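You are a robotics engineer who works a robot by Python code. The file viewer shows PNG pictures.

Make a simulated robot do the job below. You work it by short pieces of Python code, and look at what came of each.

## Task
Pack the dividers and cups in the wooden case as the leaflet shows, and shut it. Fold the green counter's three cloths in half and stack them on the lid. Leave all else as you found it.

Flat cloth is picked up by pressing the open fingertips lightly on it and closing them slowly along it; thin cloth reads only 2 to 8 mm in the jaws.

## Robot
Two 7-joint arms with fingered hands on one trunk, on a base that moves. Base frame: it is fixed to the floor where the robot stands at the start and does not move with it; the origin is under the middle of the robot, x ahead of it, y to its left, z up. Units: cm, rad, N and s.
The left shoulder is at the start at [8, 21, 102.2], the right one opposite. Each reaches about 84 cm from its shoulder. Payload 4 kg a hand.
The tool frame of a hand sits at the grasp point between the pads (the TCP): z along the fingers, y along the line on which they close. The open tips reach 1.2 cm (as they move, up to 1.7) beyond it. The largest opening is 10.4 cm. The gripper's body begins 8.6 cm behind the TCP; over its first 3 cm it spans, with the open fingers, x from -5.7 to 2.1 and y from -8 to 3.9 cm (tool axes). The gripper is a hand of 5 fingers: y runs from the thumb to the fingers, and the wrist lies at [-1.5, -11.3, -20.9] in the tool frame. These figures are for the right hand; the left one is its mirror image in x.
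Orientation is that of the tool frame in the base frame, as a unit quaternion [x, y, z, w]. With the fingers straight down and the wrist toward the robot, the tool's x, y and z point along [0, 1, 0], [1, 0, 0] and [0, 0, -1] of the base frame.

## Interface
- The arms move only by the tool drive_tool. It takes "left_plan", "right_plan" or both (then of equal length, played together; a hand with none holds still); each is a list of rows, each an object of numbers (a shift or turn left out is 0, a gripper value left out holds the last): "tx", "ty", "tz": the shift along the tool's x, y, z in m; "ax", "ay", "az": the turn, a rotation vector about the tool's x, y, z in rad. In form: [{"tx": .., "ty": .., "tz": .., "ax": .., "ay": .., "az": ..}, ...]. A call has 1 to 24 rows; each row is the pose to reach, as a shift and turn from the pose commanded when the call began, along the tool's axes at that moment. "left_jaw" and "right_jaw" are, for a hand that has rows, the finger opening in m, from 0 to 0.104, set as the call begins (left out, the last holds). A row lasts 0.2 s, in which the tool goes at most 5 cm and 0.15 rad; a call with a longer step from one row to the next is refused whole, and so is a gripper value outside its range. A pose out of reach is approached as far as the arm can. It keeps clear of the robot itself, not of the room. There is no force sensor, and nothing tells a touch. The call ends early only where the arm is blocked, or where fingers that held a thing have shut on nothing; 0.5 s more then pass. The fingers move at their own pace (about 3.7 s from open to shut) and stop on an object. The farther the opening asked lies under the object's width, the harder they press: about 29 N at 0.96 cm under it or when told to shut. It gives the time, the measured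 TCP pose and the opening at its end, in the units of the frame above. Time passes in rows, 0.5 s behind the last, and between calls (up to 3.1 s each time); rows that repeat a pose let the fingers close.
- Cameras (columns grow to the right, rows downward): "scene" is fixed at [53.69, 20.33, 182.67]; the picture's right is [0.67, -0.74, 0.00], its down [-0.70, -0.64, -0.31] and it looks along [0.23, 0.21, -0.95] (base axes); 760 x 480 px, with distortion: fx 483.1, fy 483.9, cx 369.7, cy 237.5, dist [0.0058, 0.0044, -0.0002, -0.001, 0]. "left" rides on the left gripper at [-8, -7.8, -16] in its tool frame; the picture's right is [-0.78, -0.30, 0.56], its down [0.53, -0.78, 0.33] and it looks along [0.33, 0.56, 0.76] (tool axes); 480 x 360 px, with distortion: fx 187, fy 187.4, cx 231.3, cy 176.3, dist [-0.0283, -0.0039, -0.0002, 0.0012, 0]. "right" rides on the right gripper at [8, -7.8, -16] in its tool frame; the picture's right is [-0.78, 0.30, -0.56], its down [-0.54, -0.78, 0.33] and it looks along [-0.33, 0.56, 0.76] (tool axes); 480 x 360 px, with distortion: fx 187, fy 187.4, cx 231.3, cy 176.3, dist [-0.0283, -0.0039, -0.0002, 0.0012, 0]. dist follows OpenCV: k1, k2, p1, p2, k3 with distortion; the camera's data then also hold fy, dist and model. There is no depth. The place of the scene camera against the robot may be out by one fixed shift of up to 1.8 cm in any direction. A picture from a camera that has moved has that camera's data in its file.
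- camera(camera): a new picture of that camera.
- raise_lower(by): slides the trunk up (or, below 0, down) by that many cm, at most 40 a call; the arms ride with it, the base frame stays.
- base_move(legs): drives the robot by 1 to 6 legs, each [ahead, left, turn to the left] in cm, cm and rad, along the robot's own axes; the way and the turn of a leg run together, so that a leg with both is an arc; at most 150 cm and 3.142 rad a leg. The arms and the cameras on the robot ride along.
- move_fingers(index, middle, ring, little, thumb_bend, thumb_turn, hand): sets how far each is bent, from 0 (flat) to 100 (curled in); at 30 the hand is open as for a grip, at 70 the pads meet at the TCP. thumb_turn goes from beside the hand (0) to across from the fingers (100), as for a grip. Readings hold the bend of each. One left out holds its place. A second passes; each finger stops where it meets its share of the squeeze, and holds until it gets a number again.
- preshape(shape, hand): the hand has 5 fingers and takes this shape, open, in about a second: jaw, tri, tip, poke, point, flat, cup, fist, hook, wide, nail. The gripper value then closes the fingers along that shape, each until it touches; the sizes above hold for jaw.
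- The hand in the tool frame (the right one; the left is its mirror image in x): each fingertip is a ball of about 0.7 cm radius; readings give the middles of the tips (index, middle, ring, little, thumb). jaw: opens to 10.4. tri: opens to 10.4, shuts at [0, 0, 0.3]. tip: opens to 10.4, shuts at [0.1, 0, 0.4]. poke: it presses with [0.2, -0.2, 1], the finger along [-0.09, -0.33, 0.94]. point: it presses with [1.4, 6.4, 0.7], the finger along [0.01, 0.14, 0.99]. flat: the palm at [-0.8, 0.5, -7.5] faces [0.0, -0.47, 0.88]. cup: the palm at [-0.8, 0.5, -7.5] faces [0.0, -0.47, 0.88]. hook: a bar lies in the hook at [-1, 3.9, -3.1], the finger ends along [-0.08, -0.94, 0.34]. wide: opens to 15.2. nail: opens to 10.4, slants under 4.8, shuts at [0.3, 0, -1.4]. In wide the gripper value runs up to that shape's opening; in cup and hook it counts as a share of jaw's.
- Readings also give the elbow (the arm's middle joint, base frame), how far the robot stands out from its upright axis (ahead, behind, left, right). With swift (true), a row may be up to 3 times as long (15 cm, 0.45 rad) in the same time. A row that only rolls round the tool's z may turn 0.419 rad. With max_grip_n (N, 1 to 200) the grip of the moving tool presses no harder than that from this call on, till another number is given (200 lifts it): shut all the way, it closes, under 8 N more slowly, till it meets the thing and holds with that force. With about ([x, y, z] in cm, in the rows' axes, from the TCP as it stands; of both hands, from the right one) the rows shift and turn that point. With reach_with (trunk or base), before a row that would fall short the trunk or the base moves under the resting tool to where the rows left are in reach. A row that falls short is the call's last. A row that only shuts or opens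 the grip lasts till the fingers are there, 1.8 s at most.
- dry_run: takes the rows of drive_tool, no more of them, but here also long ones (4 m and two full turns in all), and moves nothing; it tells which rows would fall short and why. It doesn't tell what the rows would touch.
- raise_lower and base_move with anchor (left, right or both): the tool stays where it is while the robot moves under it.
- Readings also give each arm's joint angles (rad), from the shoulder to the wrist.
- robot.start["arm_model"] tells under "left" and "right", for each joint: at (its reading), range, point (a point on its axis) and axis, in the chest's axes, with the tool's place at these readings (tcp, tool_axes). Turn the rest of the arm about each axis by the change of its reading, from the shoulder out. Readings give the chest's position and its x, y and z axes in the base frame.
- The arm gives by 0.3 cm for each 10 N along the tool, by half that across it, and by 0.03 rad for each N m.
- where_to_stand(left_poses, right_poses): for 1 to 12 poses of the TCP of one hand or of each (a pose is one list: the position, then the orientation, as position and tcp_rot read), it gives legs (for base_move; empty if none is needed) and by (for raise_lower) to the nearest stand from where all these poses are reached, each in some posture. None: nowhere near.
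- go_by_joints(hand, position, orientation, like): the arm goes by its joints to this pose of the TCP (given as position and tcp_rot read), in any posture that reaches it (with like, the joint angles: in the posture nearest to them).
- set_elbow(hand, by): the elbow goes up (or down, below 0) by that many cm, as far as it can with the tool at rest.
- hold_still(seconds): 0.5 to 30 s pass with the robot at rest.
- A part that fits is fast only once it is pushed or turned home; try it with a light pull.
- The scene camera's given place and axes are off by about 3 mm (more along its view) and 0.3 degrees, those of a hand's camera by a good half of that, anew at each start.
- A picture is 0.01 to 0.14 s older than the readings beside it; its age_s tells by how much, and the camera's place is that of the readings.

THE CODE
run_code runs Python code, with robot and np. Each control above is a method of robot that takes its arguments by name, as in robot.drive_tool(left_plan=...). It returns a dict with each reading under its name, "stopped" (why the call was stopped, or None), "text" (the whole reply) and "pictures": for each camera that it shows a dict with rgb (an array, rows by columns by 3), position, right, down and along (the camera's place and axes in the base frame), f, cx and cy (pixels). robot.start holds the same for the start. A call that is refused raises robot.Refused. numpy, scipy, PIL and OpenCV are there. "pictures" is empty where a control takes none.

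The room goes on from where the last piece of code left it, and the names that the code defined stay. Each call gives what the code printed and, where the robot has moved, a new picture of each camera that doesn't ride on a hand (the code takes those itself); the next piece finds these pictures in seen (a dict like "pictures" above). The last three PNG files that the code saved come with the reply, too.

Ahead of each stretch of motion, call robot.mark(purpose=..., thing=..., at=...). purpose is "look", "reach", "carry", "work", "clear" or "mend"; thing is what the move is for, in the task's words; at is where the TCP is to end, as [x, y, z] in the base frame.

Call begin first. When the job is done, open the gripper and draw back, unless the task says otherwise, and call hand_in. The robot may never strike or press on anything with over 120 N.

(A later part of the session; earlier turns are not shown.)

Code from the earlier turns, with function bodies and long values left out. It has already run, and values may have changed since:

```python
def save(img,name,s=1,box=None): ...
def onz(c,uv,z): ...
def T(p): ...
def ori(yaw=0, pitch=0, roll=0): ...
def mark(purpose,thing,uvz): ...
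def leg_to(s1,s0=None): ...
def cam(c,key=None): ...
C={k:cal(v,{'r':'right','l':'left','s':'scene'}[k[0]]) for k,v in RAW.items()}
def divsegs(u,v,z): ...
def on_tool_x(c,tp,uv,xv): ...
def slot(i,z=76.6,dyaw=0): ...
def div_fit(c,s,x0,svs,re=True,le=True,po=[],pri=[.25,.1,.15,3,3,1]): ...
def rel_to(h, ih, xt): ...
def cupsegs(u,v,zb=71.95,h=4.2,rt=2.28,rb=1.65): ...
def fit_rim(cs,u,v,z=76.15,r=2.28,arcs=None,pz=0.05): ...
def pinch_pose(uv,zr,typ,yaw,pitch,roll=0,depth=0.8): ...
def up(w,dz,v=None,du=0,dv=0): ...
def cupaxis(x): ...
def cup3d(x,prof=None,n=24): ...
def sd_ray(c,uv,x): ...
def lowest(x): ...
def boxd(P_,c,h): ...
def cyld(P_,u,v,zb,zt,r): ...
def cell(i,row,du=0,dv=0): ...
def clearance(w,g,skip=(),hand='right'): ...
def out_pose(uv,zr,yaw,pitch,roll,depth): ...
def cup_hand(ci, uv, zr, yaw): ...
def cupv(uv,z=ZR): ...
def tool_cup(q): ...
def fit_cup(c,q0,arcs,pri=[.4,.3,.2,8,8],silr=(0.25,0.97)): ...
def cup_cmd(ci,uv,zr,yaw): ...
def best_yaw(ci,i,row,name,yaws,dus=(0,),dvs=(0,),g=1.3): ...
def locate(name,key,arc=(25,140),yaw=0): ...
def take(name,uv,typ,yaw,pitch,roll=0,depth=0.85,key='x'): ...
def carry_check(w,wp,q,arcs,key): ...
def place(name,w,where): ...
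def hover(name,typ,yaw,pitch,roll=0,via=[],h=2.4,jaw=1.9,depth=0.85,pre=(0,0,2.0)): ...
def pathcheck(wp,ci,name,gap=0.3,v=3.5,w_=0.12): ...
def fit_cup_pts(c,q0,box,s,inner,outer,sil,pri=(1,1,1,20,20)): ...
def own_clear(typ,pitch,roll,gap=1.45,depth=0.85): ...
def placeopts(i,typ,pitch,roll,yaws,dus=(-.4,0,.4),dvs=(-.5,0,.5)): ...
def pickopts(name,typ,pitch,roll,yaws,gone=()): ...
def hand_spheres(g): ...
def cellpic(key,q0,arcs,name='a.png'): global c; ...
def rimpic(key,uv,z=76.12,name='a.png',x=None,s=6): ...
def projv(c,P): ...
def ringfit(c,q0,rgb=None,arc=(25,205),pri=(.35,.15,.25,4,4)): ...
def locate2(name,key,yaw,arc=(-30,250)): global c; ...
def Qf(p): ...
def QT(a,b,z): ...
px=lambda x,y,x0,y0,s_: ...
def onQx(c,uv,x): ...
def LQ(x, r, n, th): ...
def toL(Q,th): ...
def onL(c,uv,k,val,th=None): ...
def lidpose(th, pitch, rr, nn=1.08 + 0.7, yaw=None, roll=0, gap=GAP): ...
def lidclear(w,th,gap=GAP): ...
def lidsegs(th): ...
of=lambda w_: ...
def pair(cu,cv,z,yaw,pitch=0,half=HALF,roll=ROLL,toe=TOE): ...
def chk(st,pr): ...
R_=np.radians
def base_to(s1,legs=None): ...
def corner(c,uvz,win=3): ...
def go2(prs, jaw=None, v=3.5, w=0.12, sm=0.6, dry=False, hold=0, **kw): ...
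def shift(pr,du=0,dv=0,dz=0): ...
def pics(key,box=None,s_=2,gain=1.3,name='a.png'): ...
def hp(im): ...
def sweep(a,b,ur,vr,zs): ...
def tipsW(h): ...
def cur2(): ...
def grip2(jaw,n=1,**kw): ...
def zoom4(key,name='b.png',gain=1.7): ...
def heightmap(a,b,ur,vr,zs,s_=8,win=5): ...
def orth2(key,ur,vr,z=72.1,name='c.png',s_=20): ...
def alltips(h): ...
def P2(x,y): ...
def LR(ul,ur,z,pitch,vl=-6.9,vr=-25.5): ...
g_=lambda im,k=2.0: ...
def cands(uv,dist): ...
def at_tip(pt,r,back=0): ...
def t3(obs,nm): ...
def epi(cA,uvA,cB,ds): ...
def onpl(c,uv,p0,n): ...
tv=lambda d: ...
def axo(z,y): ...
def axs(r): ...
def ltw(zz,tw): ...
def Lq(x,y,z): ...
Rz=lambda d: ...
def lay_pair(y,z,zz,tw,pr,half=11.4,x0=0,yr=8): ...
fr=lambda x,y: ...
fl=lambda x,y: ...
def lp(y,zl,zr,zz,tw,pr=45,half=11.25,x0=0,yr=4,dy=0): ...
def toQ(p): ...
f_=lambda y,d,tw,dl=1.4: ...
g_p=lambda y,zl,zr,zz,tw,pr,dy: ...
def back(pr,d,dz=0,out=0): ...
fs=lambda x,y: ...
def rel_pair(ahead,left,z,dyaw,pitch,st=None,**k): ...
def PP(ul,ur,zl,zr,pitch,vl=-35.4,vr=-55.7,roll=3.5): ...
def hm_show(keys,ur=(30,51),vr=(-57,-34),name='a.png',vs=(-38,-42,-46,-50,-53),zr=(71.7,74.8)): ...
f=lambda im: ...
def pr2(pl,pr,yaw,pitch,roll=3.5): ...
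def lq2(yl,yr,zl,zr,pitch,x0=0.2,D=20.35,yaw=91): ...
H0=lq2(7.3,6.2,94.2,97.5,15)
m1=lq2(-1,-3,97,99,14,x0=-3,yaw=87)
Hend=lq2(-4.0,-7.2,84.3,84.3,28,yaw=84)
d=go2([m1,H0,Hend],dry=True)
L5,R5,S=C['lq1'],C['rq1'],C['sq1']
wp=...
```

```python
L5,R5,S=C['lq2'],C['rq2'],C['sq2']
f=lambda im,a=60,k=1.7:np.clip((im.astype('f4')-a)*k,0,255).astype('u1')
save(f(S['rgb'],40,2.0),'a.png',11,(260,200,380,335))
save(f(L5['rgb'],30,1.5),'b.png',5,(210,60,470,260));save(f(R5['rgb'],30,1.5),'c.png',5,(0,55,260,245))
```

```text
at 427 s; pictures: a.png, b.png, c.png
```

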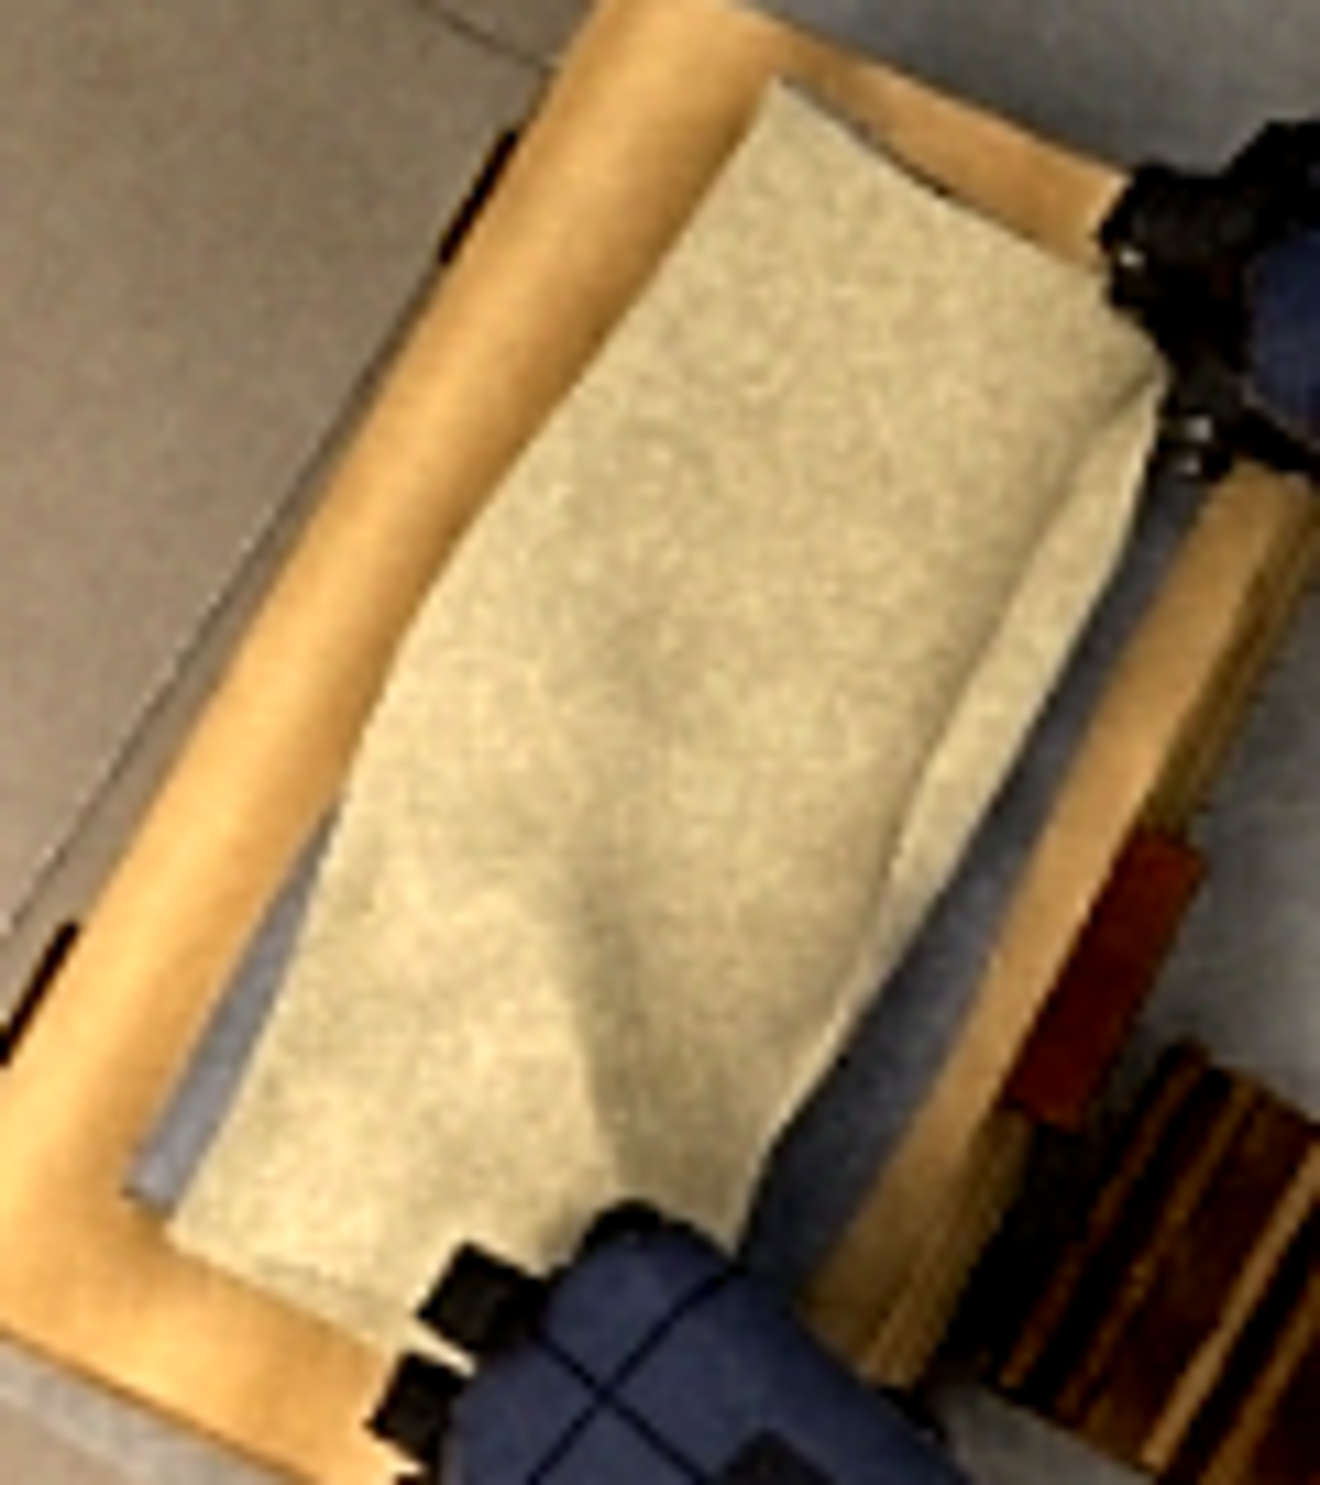

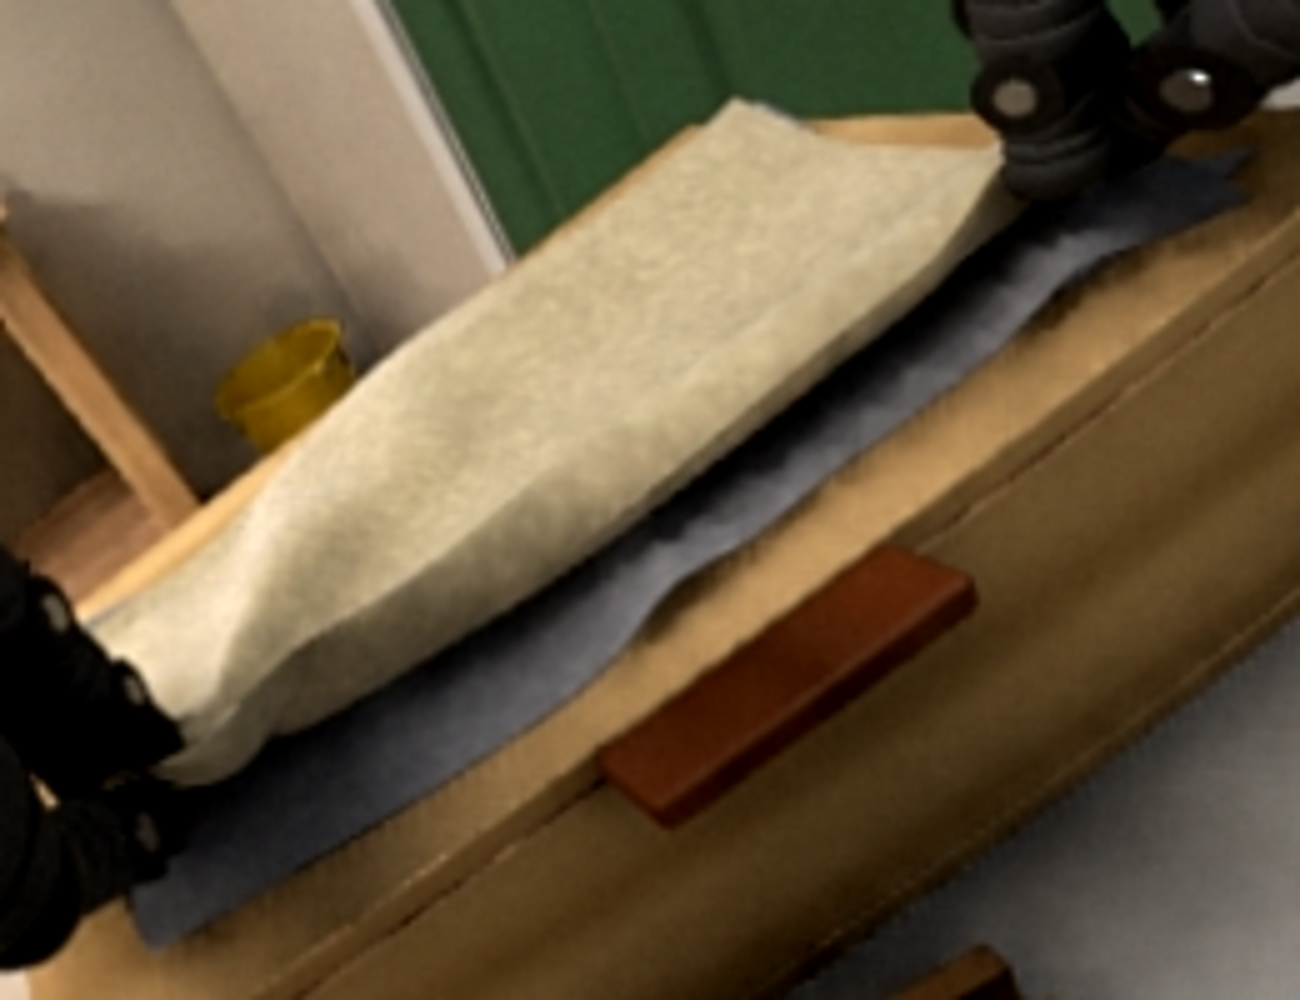

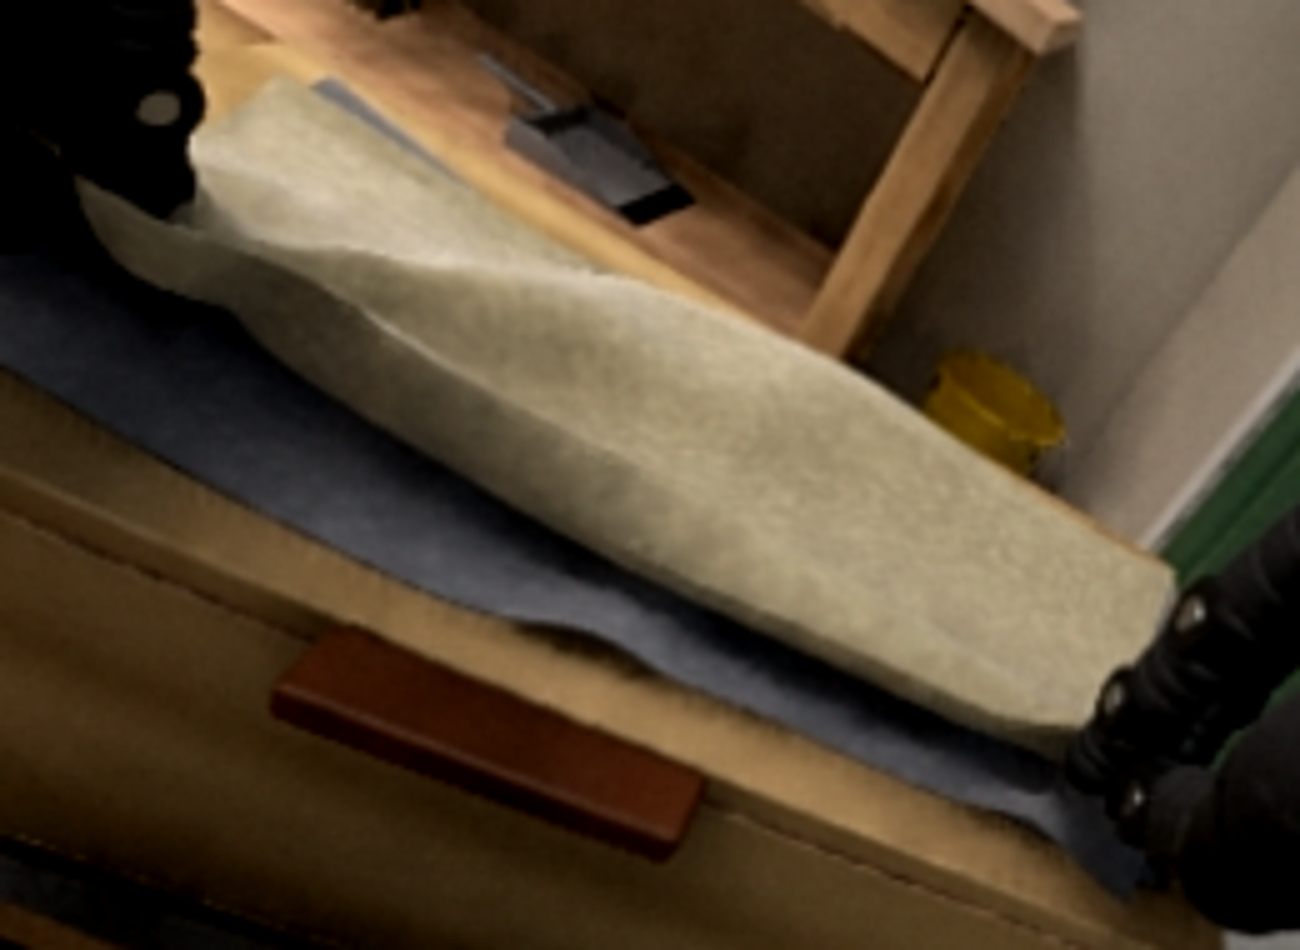

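```python
cu=cur2()
b1=shift(cu,0,-0.3,0.8);b2=shift(cu,0,-1.2,3.2)
cp=rel_pair(48,-7,94,16,12,half=10.15,roll=3.5)
print(cp['left'][0],cp['right'][0])
mark('clear','beige cloth',cp['right'][0])
r=grip2(2.6,1)
r=go2([(b1,0.6),(b2,1.2),(cp,3)])
pics('q3');C['sq3']=cam('scene','sq3')
save(g_(C['sq3']['rgb'],1.5),'b.png',6,(220,170,420,390))
```

```text
[-3.09 12.14 94.  ] [16.77  7.93 94.  ]
left uvz [ 6.29 15.14 84.44] ypr [81.05 28.14 -3.5 ] gap 2.65 elbow [-23.38 -18.77  86.1 ] q [-1.433, 0.564, 0.815, 1.518, -1.274, -1.112, 0.96] t 427.7
   err [0.01 0.01 0.04] [-0.15  0.02 -0.04]
right uvz [26.51 13.65 84.39] ypr [87.27 27.88  3.37] gap 2.51 elbow [  4.27 -19.65  85.1 ] q [-0.089, 0.501, 0.595, 1.525, 0.661, -1.293, -0.942] t 427.7
   err [-0.07 -0.03  0.09] [ 0.14 -0.   -0.23]
left uvz [-3.15 12.12 94.03] ypr [75.14 11.99 -3.43] gap 2.66 elbow [-18.64 -20.43  89.8 ] q [-1.424, 0.766, 0.867, 2.011, -1.005, -1.517, 0.218] t 430.1
   err [-0.06 -0.02  0.03] [ 0.01  0.09 -0.11]
right uvz [16.63  7.87 94.07] ypr [80.88 11.86  3.47] gap 2.52 elbow [  3.27 -16.53  86.7 ] q [-0.243, 0.614, 0.428, 1.993, 0.208, -1.819, -0.394] t 430.1
   err [-0.13 -0.07  0.07] [ 0.13 -0.06  0.16]
at 430 s; pictures: scene, a.png, b.png
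```

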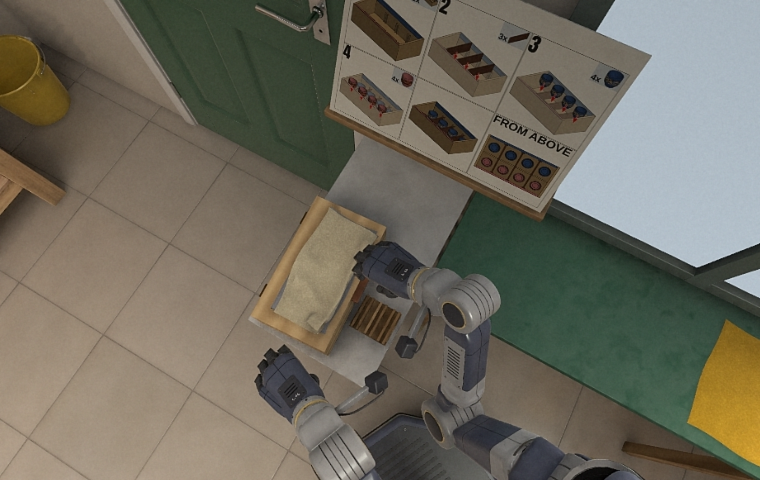

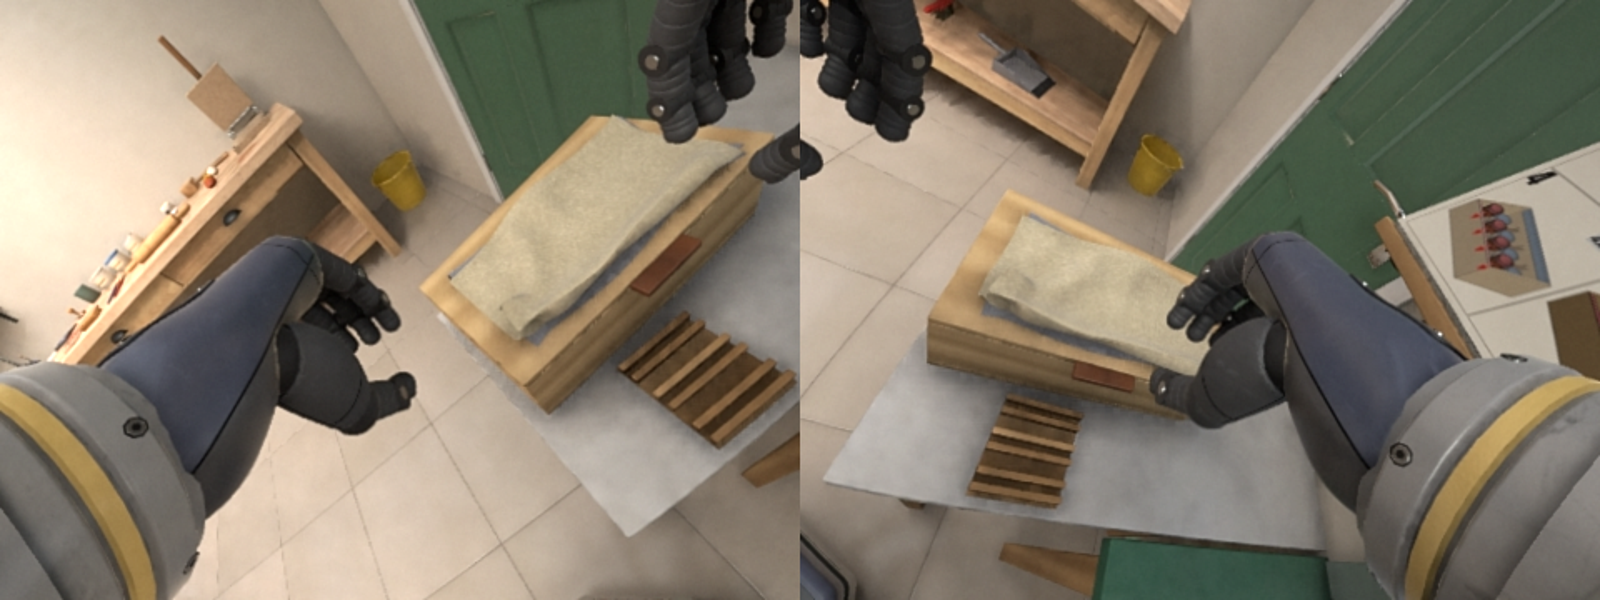

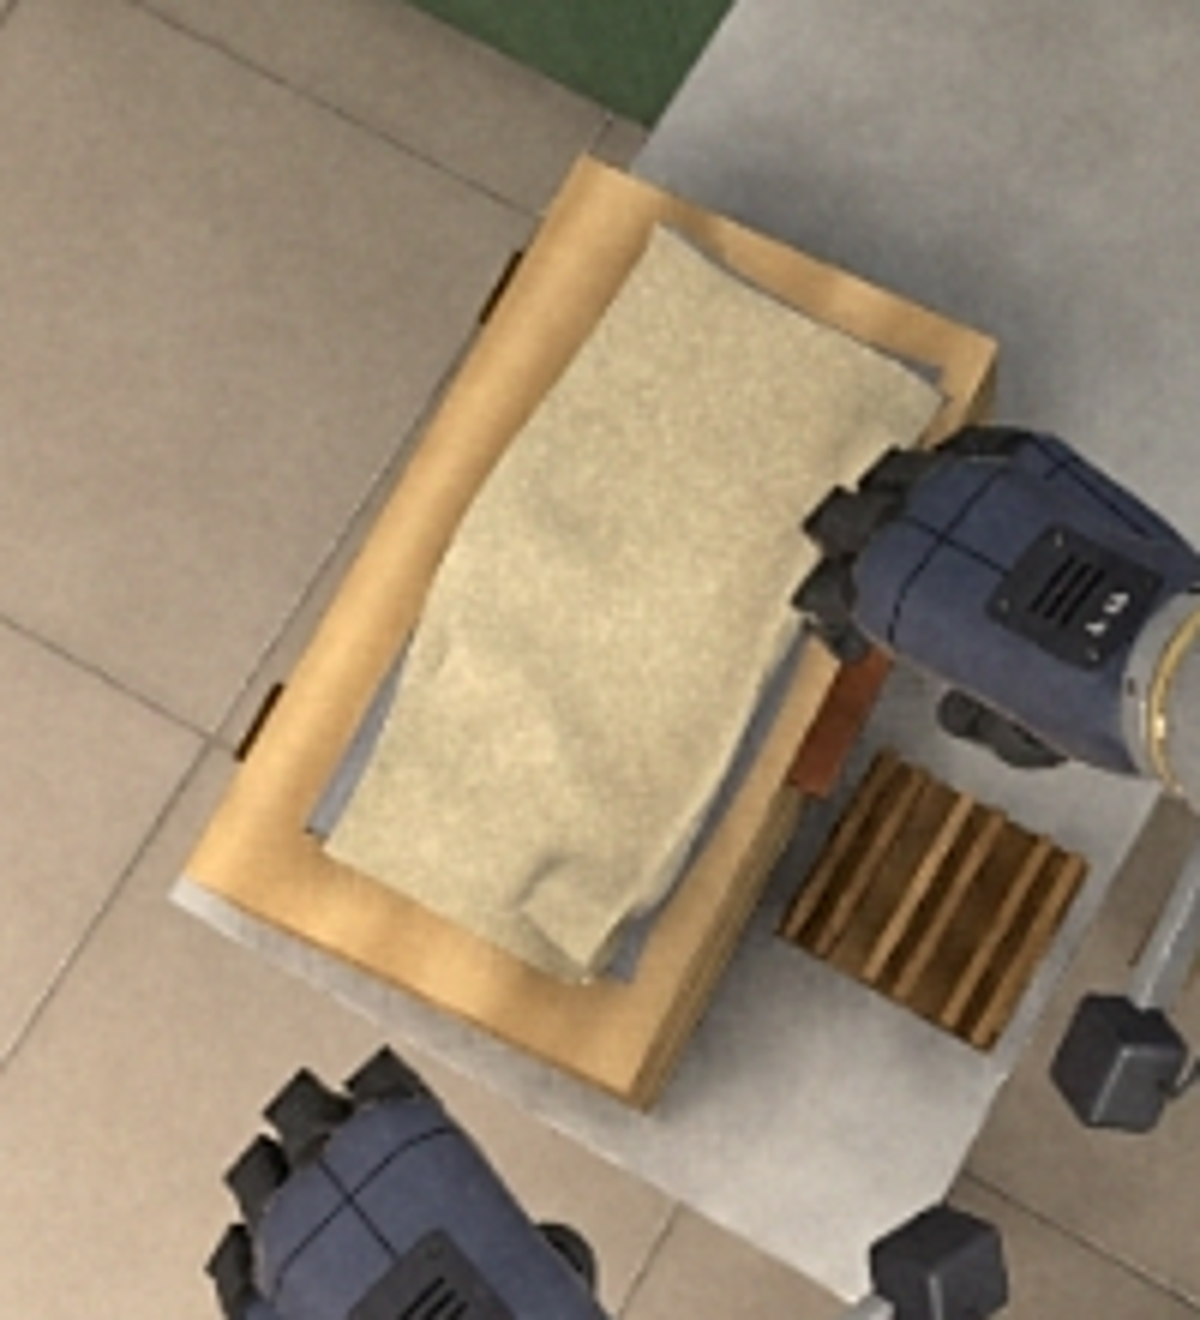

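```python
L5,R5,S=C['lq3'],C['rq3'],C['sq3']
save(f(L5['rgb'],30,1.6),'a.png',7,(260,55,460,215));save(f(R5['rgb'],30,1.6),'b.png',9,(95,115,245,235))
fs=lambda x,y:px(x,y,220,170,6)
for xy in [(660,226),(325,848),(583,985),(943,400),(700,810),(450,550),(632,982)]: print(xy,toQ(onz(S,fs(*xy),82.7)))
```

```text
(660, 226) [13.2   4.31 82.7 ]
(325, 848) [-12.04   4.28  82.7 ]
(583, 985) [-12.36  -5.8   82.7 ]
(943, 400) [11.59 -7.9  82.7 ]
(700, 810) [-5.38 -6.69 82.7 ]
(450, 550) [-0.93  5.43 82.7 ]
(632, 982) [-11.56  -7.24  82.7 ]
at 430 s; pictures: a.png, b.png
```

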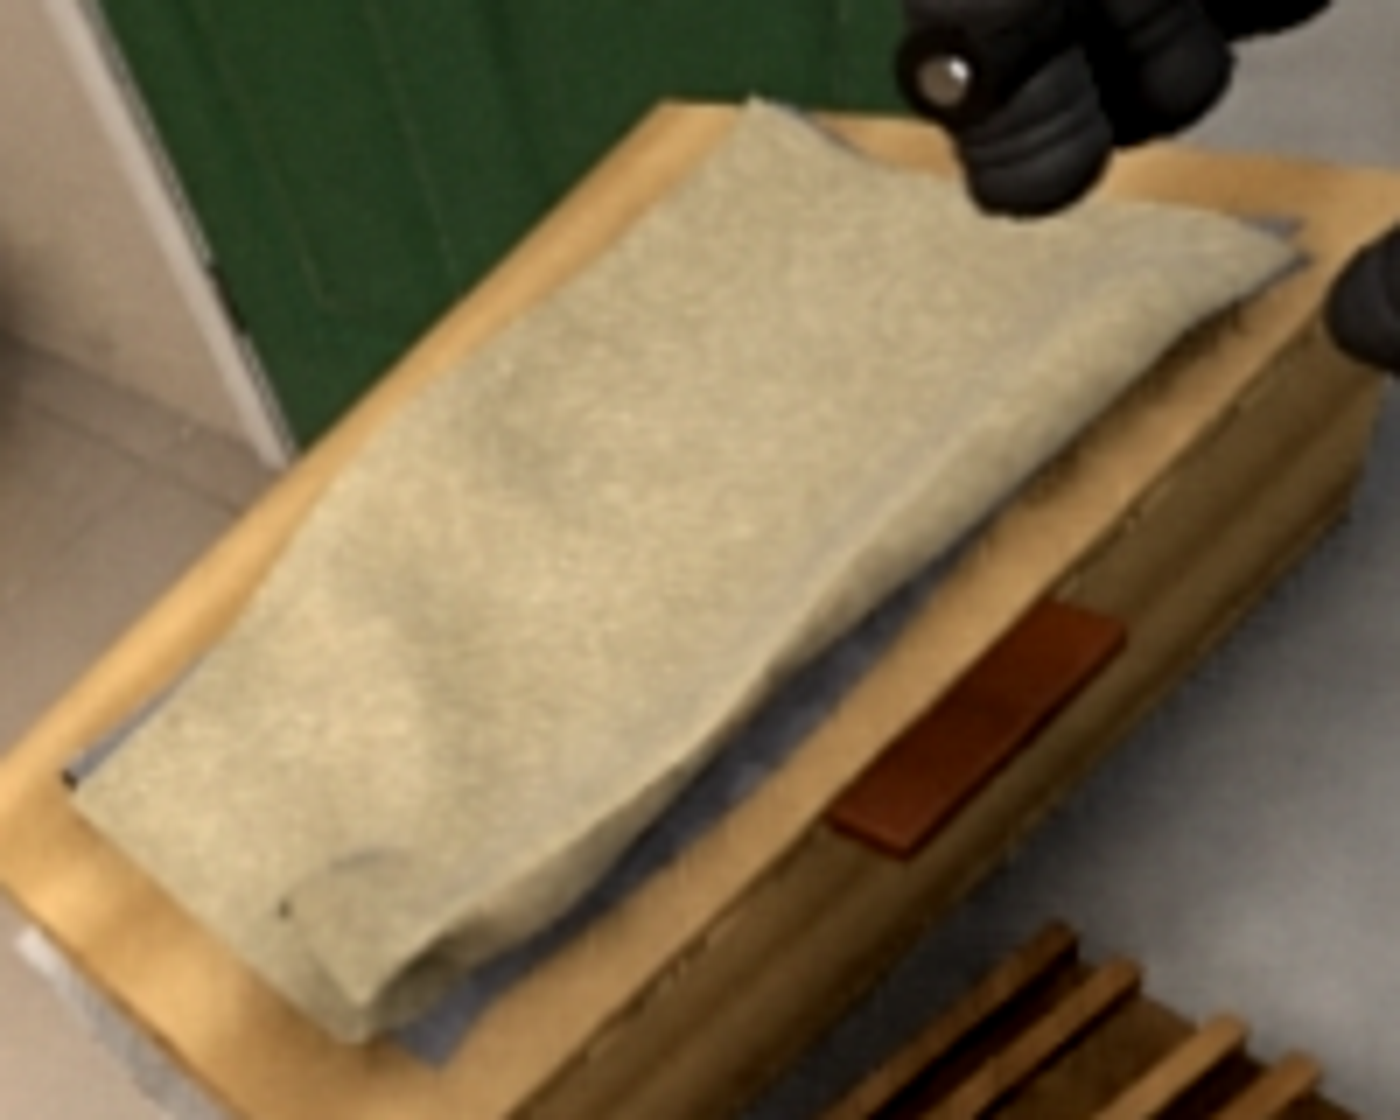

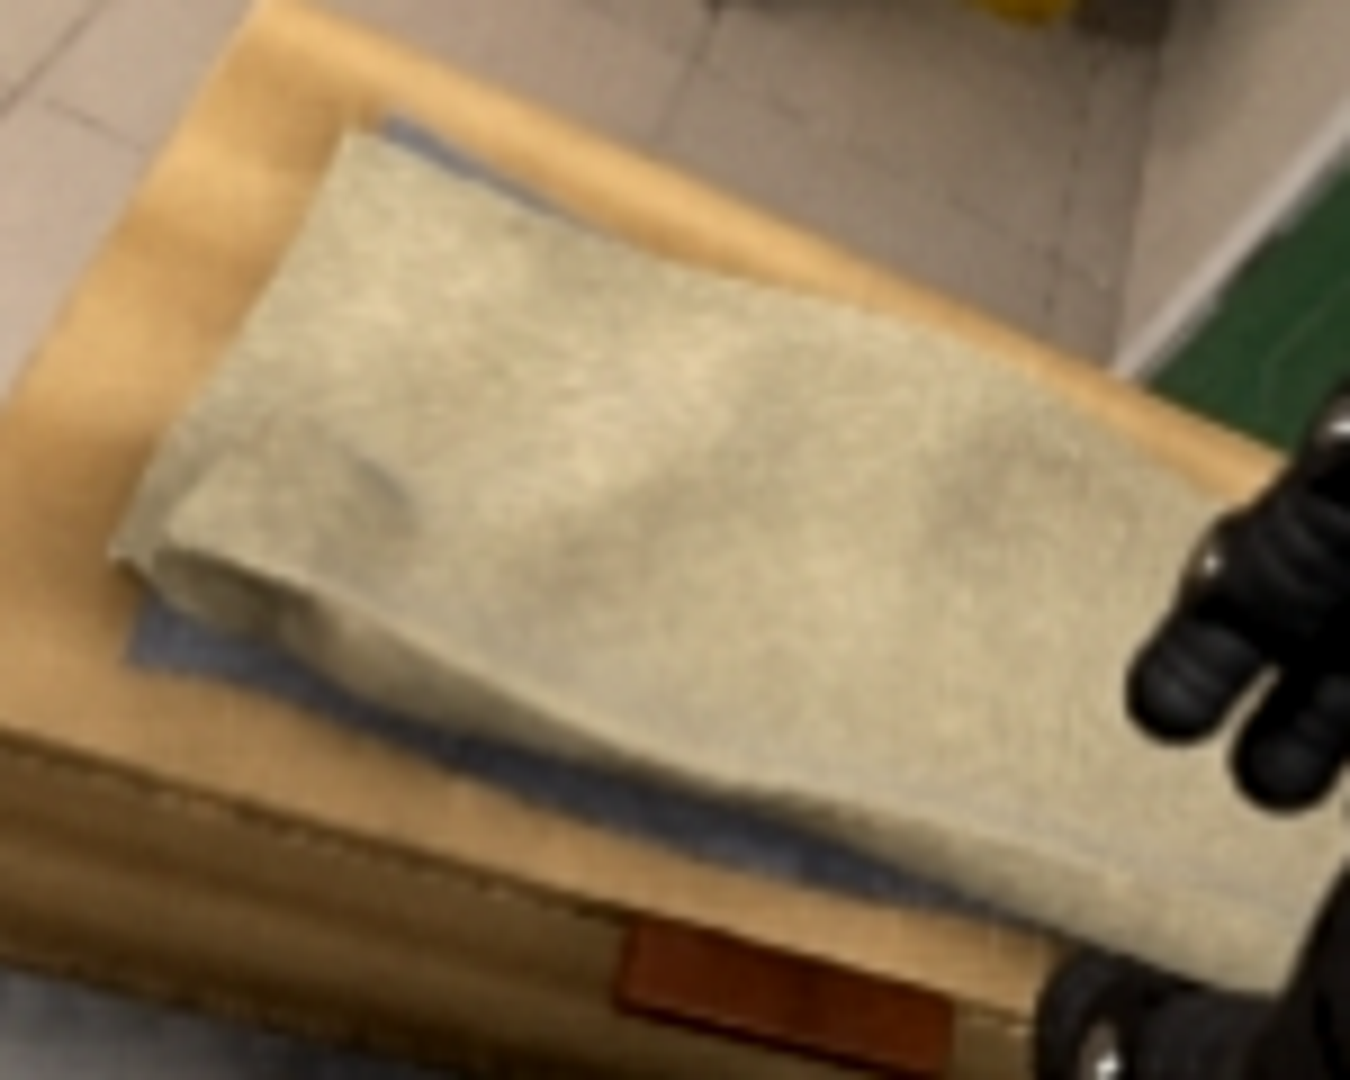

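```python
s1=(-16,-52,R_(-20));print(leg_to(s1))
s4=np.array([s1[0],s1[1],s1[2],112.2]);chk(s4,PP(39.3,38.65,73.2,73.2,1,vl=-64.7,vr=-85,roll=2.5))
mark('reach','yellow cloth',(38.7,-85,73.2))
r=base_to(s1)
pics('y0');C['sy0']=cam('scene','sy0')
orth2('y0',(20,56),(-93,-59),72.1,'c.png',22)
save(g_(C['sy0']['rgb'],1.5),'b.png',6,(220,170,420,390))
```

```text
[-2.9726524720737033, -25.64524695288085, -1.4317043875231346]
    ('l', 0.0, 'marg', 0.86, 'q', [-0.9, 0.6, 0.8, 1.4, -0.6, -1.1, 0.4], 'elb', [1.0, -50.0, 86.0])
    ('r', 0.0, 'marg', 0.86, 'q', [-0.1, 0.6, 0.1, 1.1, 0.2, -1.1, -0.4], 'elb', [-0.0, -78.0, 87.0])
None [-16.04 -52.36  -0.35 112.27] -20.25092566225579
left uvz [ 27.35 -65.46  94.01] ypr [-7.59 11.86 -3.39] gap 2.66 elbow [ -6.96 -54.49  89.8 ] q [-1.421, 0.768, 0.867, 2.011, -0.997, -1.515, 0.208] t 434.2
right uvz [ 25.81 -85.58  94.07] ypr [-1.29 11.89  3.56] gap 2.52 elbow [ -0.21 -75.65  86.7 ] q [-0.243, 0.614, 0.428, 1.991, 0.209, -1.817, -0.394] t 434.2
at 434 s; pictures: scene, a.png, c.png, b.png
```

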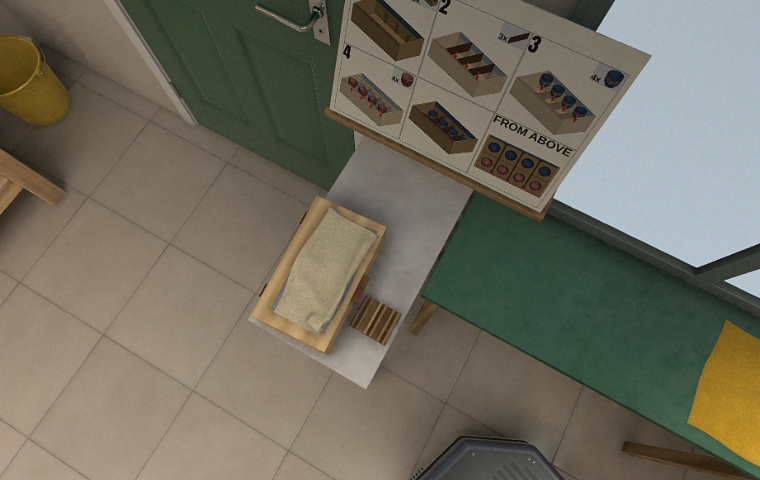

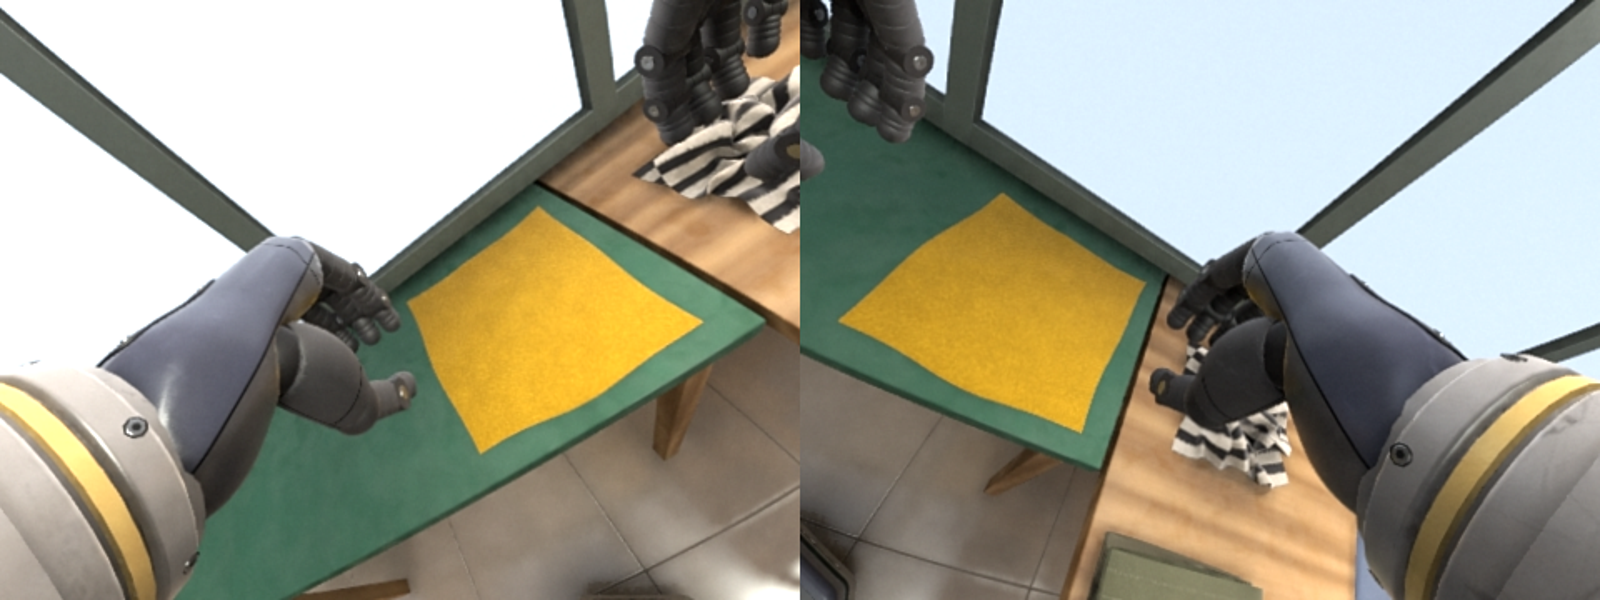

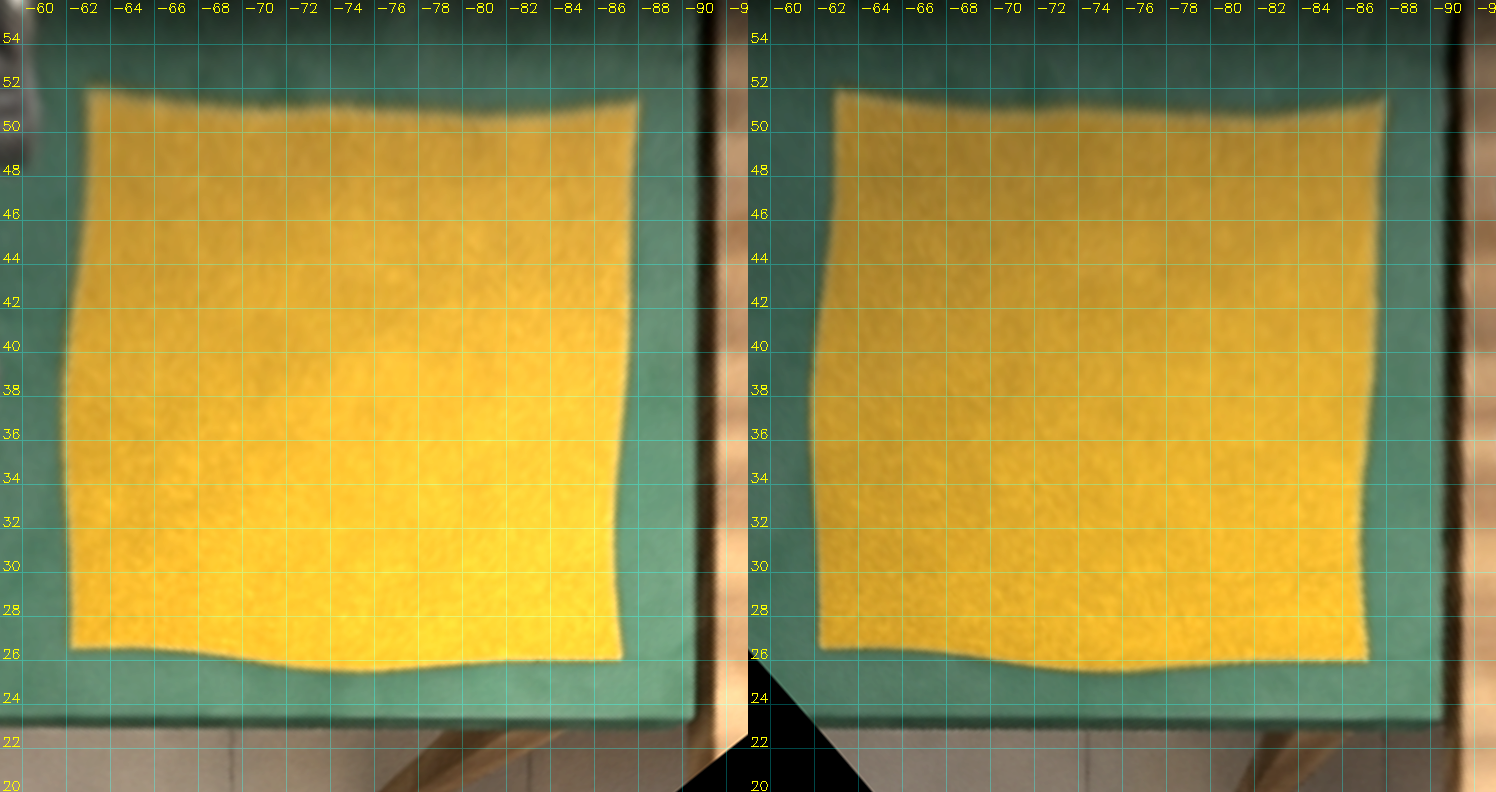

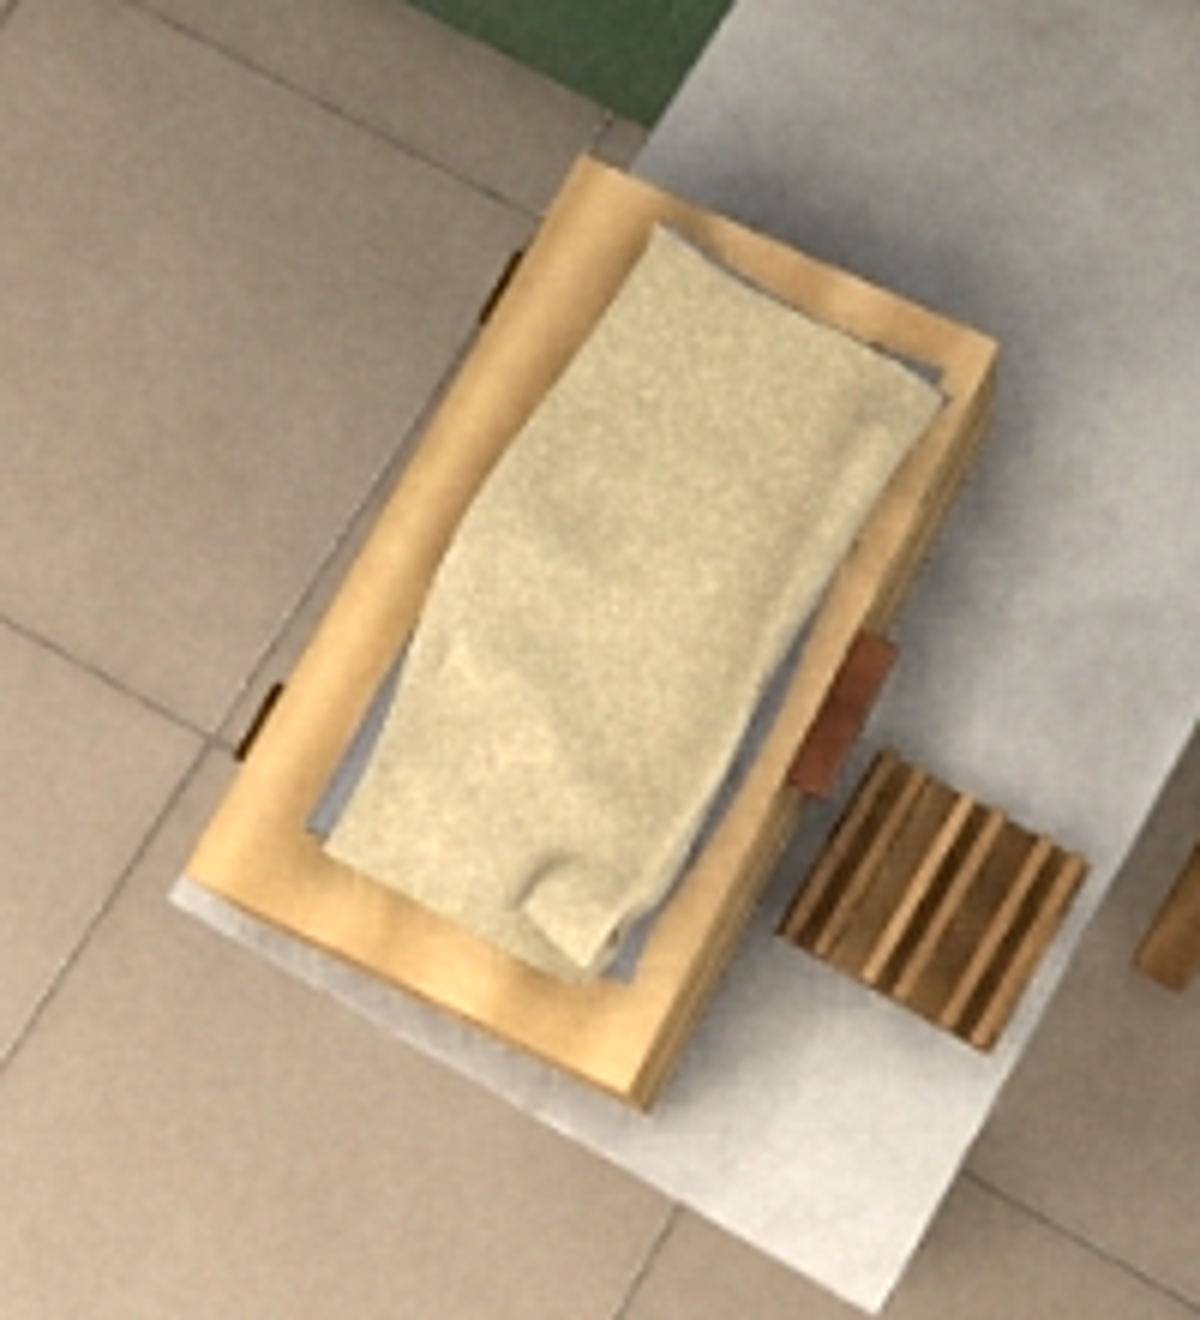

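```python
def PY(ul,ur,z,pitch,vl=-64.5,vr=-84.8,roll=1.5,toe=5): return {'left':(np.array([ul,vl,z]),ori(-toe,pitch,-roll)),'right':(np.array([ur,vr,z]),ori(toe,pitch,roll))}
Y0=PY(39.1,38.5,73.13,1.8)
wp=[(shift(Y0,-1.5,0,5),3.5),(shift(Y0,0,0,1.2),1.5),(Y0,0.5)]
d=go2(wp,dry=True)
if 'every row is in reach' in d['text']:
    mark('reach','yellow cloth',Y0['right'][0])
    r=go2(wp,jaw=3.4)
    print(alltips('left'),alltips('right'))
    pics('y1');orth2('y1',(22,56),(-91,-59),72.1,'c.png',24)
```

```text
DRY 12 rows: every row is in reach
left uvz [ 39.07 -64.54  73.27] ypr [-4.87  1.93 -1.36] gap 3.44 elbow [ -0.9  -52.35  87.6 ] q [-1.08, 0.632, 1.086, 1.422, -0.721, -1.063, 0.3] t 436.9
   err [-0.03 -0.04  0.14] [-0.13  0.14 -0.13]
right uvz [ 38.51 -84.9   73.32] ypr [5.13 1.8  1.43] gap 3.3 elbow [ -0.02 -75.69  86.9 ] q [-0.251, 0.625, 0.34, 1.15, 0.159, -1.161, -0.543] t 436.9
   err [ 0.01 -0.1   0.19] [ 0.01 -0.07 -0.13]
[[41.41, -65.38, 73.04], [41.56, -63.69, 73.0], [41.8, -62.05, 73.24], [42.06, -60.37, 74.58], [36.64, -64.36, 72.86]] [[40.85, -84.09, 72.97], [40.99, -85.77, 72.96], [41.34, -87.51, 73.18], [41.53, -88.93, 74.5], [35.98, -85.1, 72.97]]
at 437 s; pictures: scene, a.png, c.png
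```

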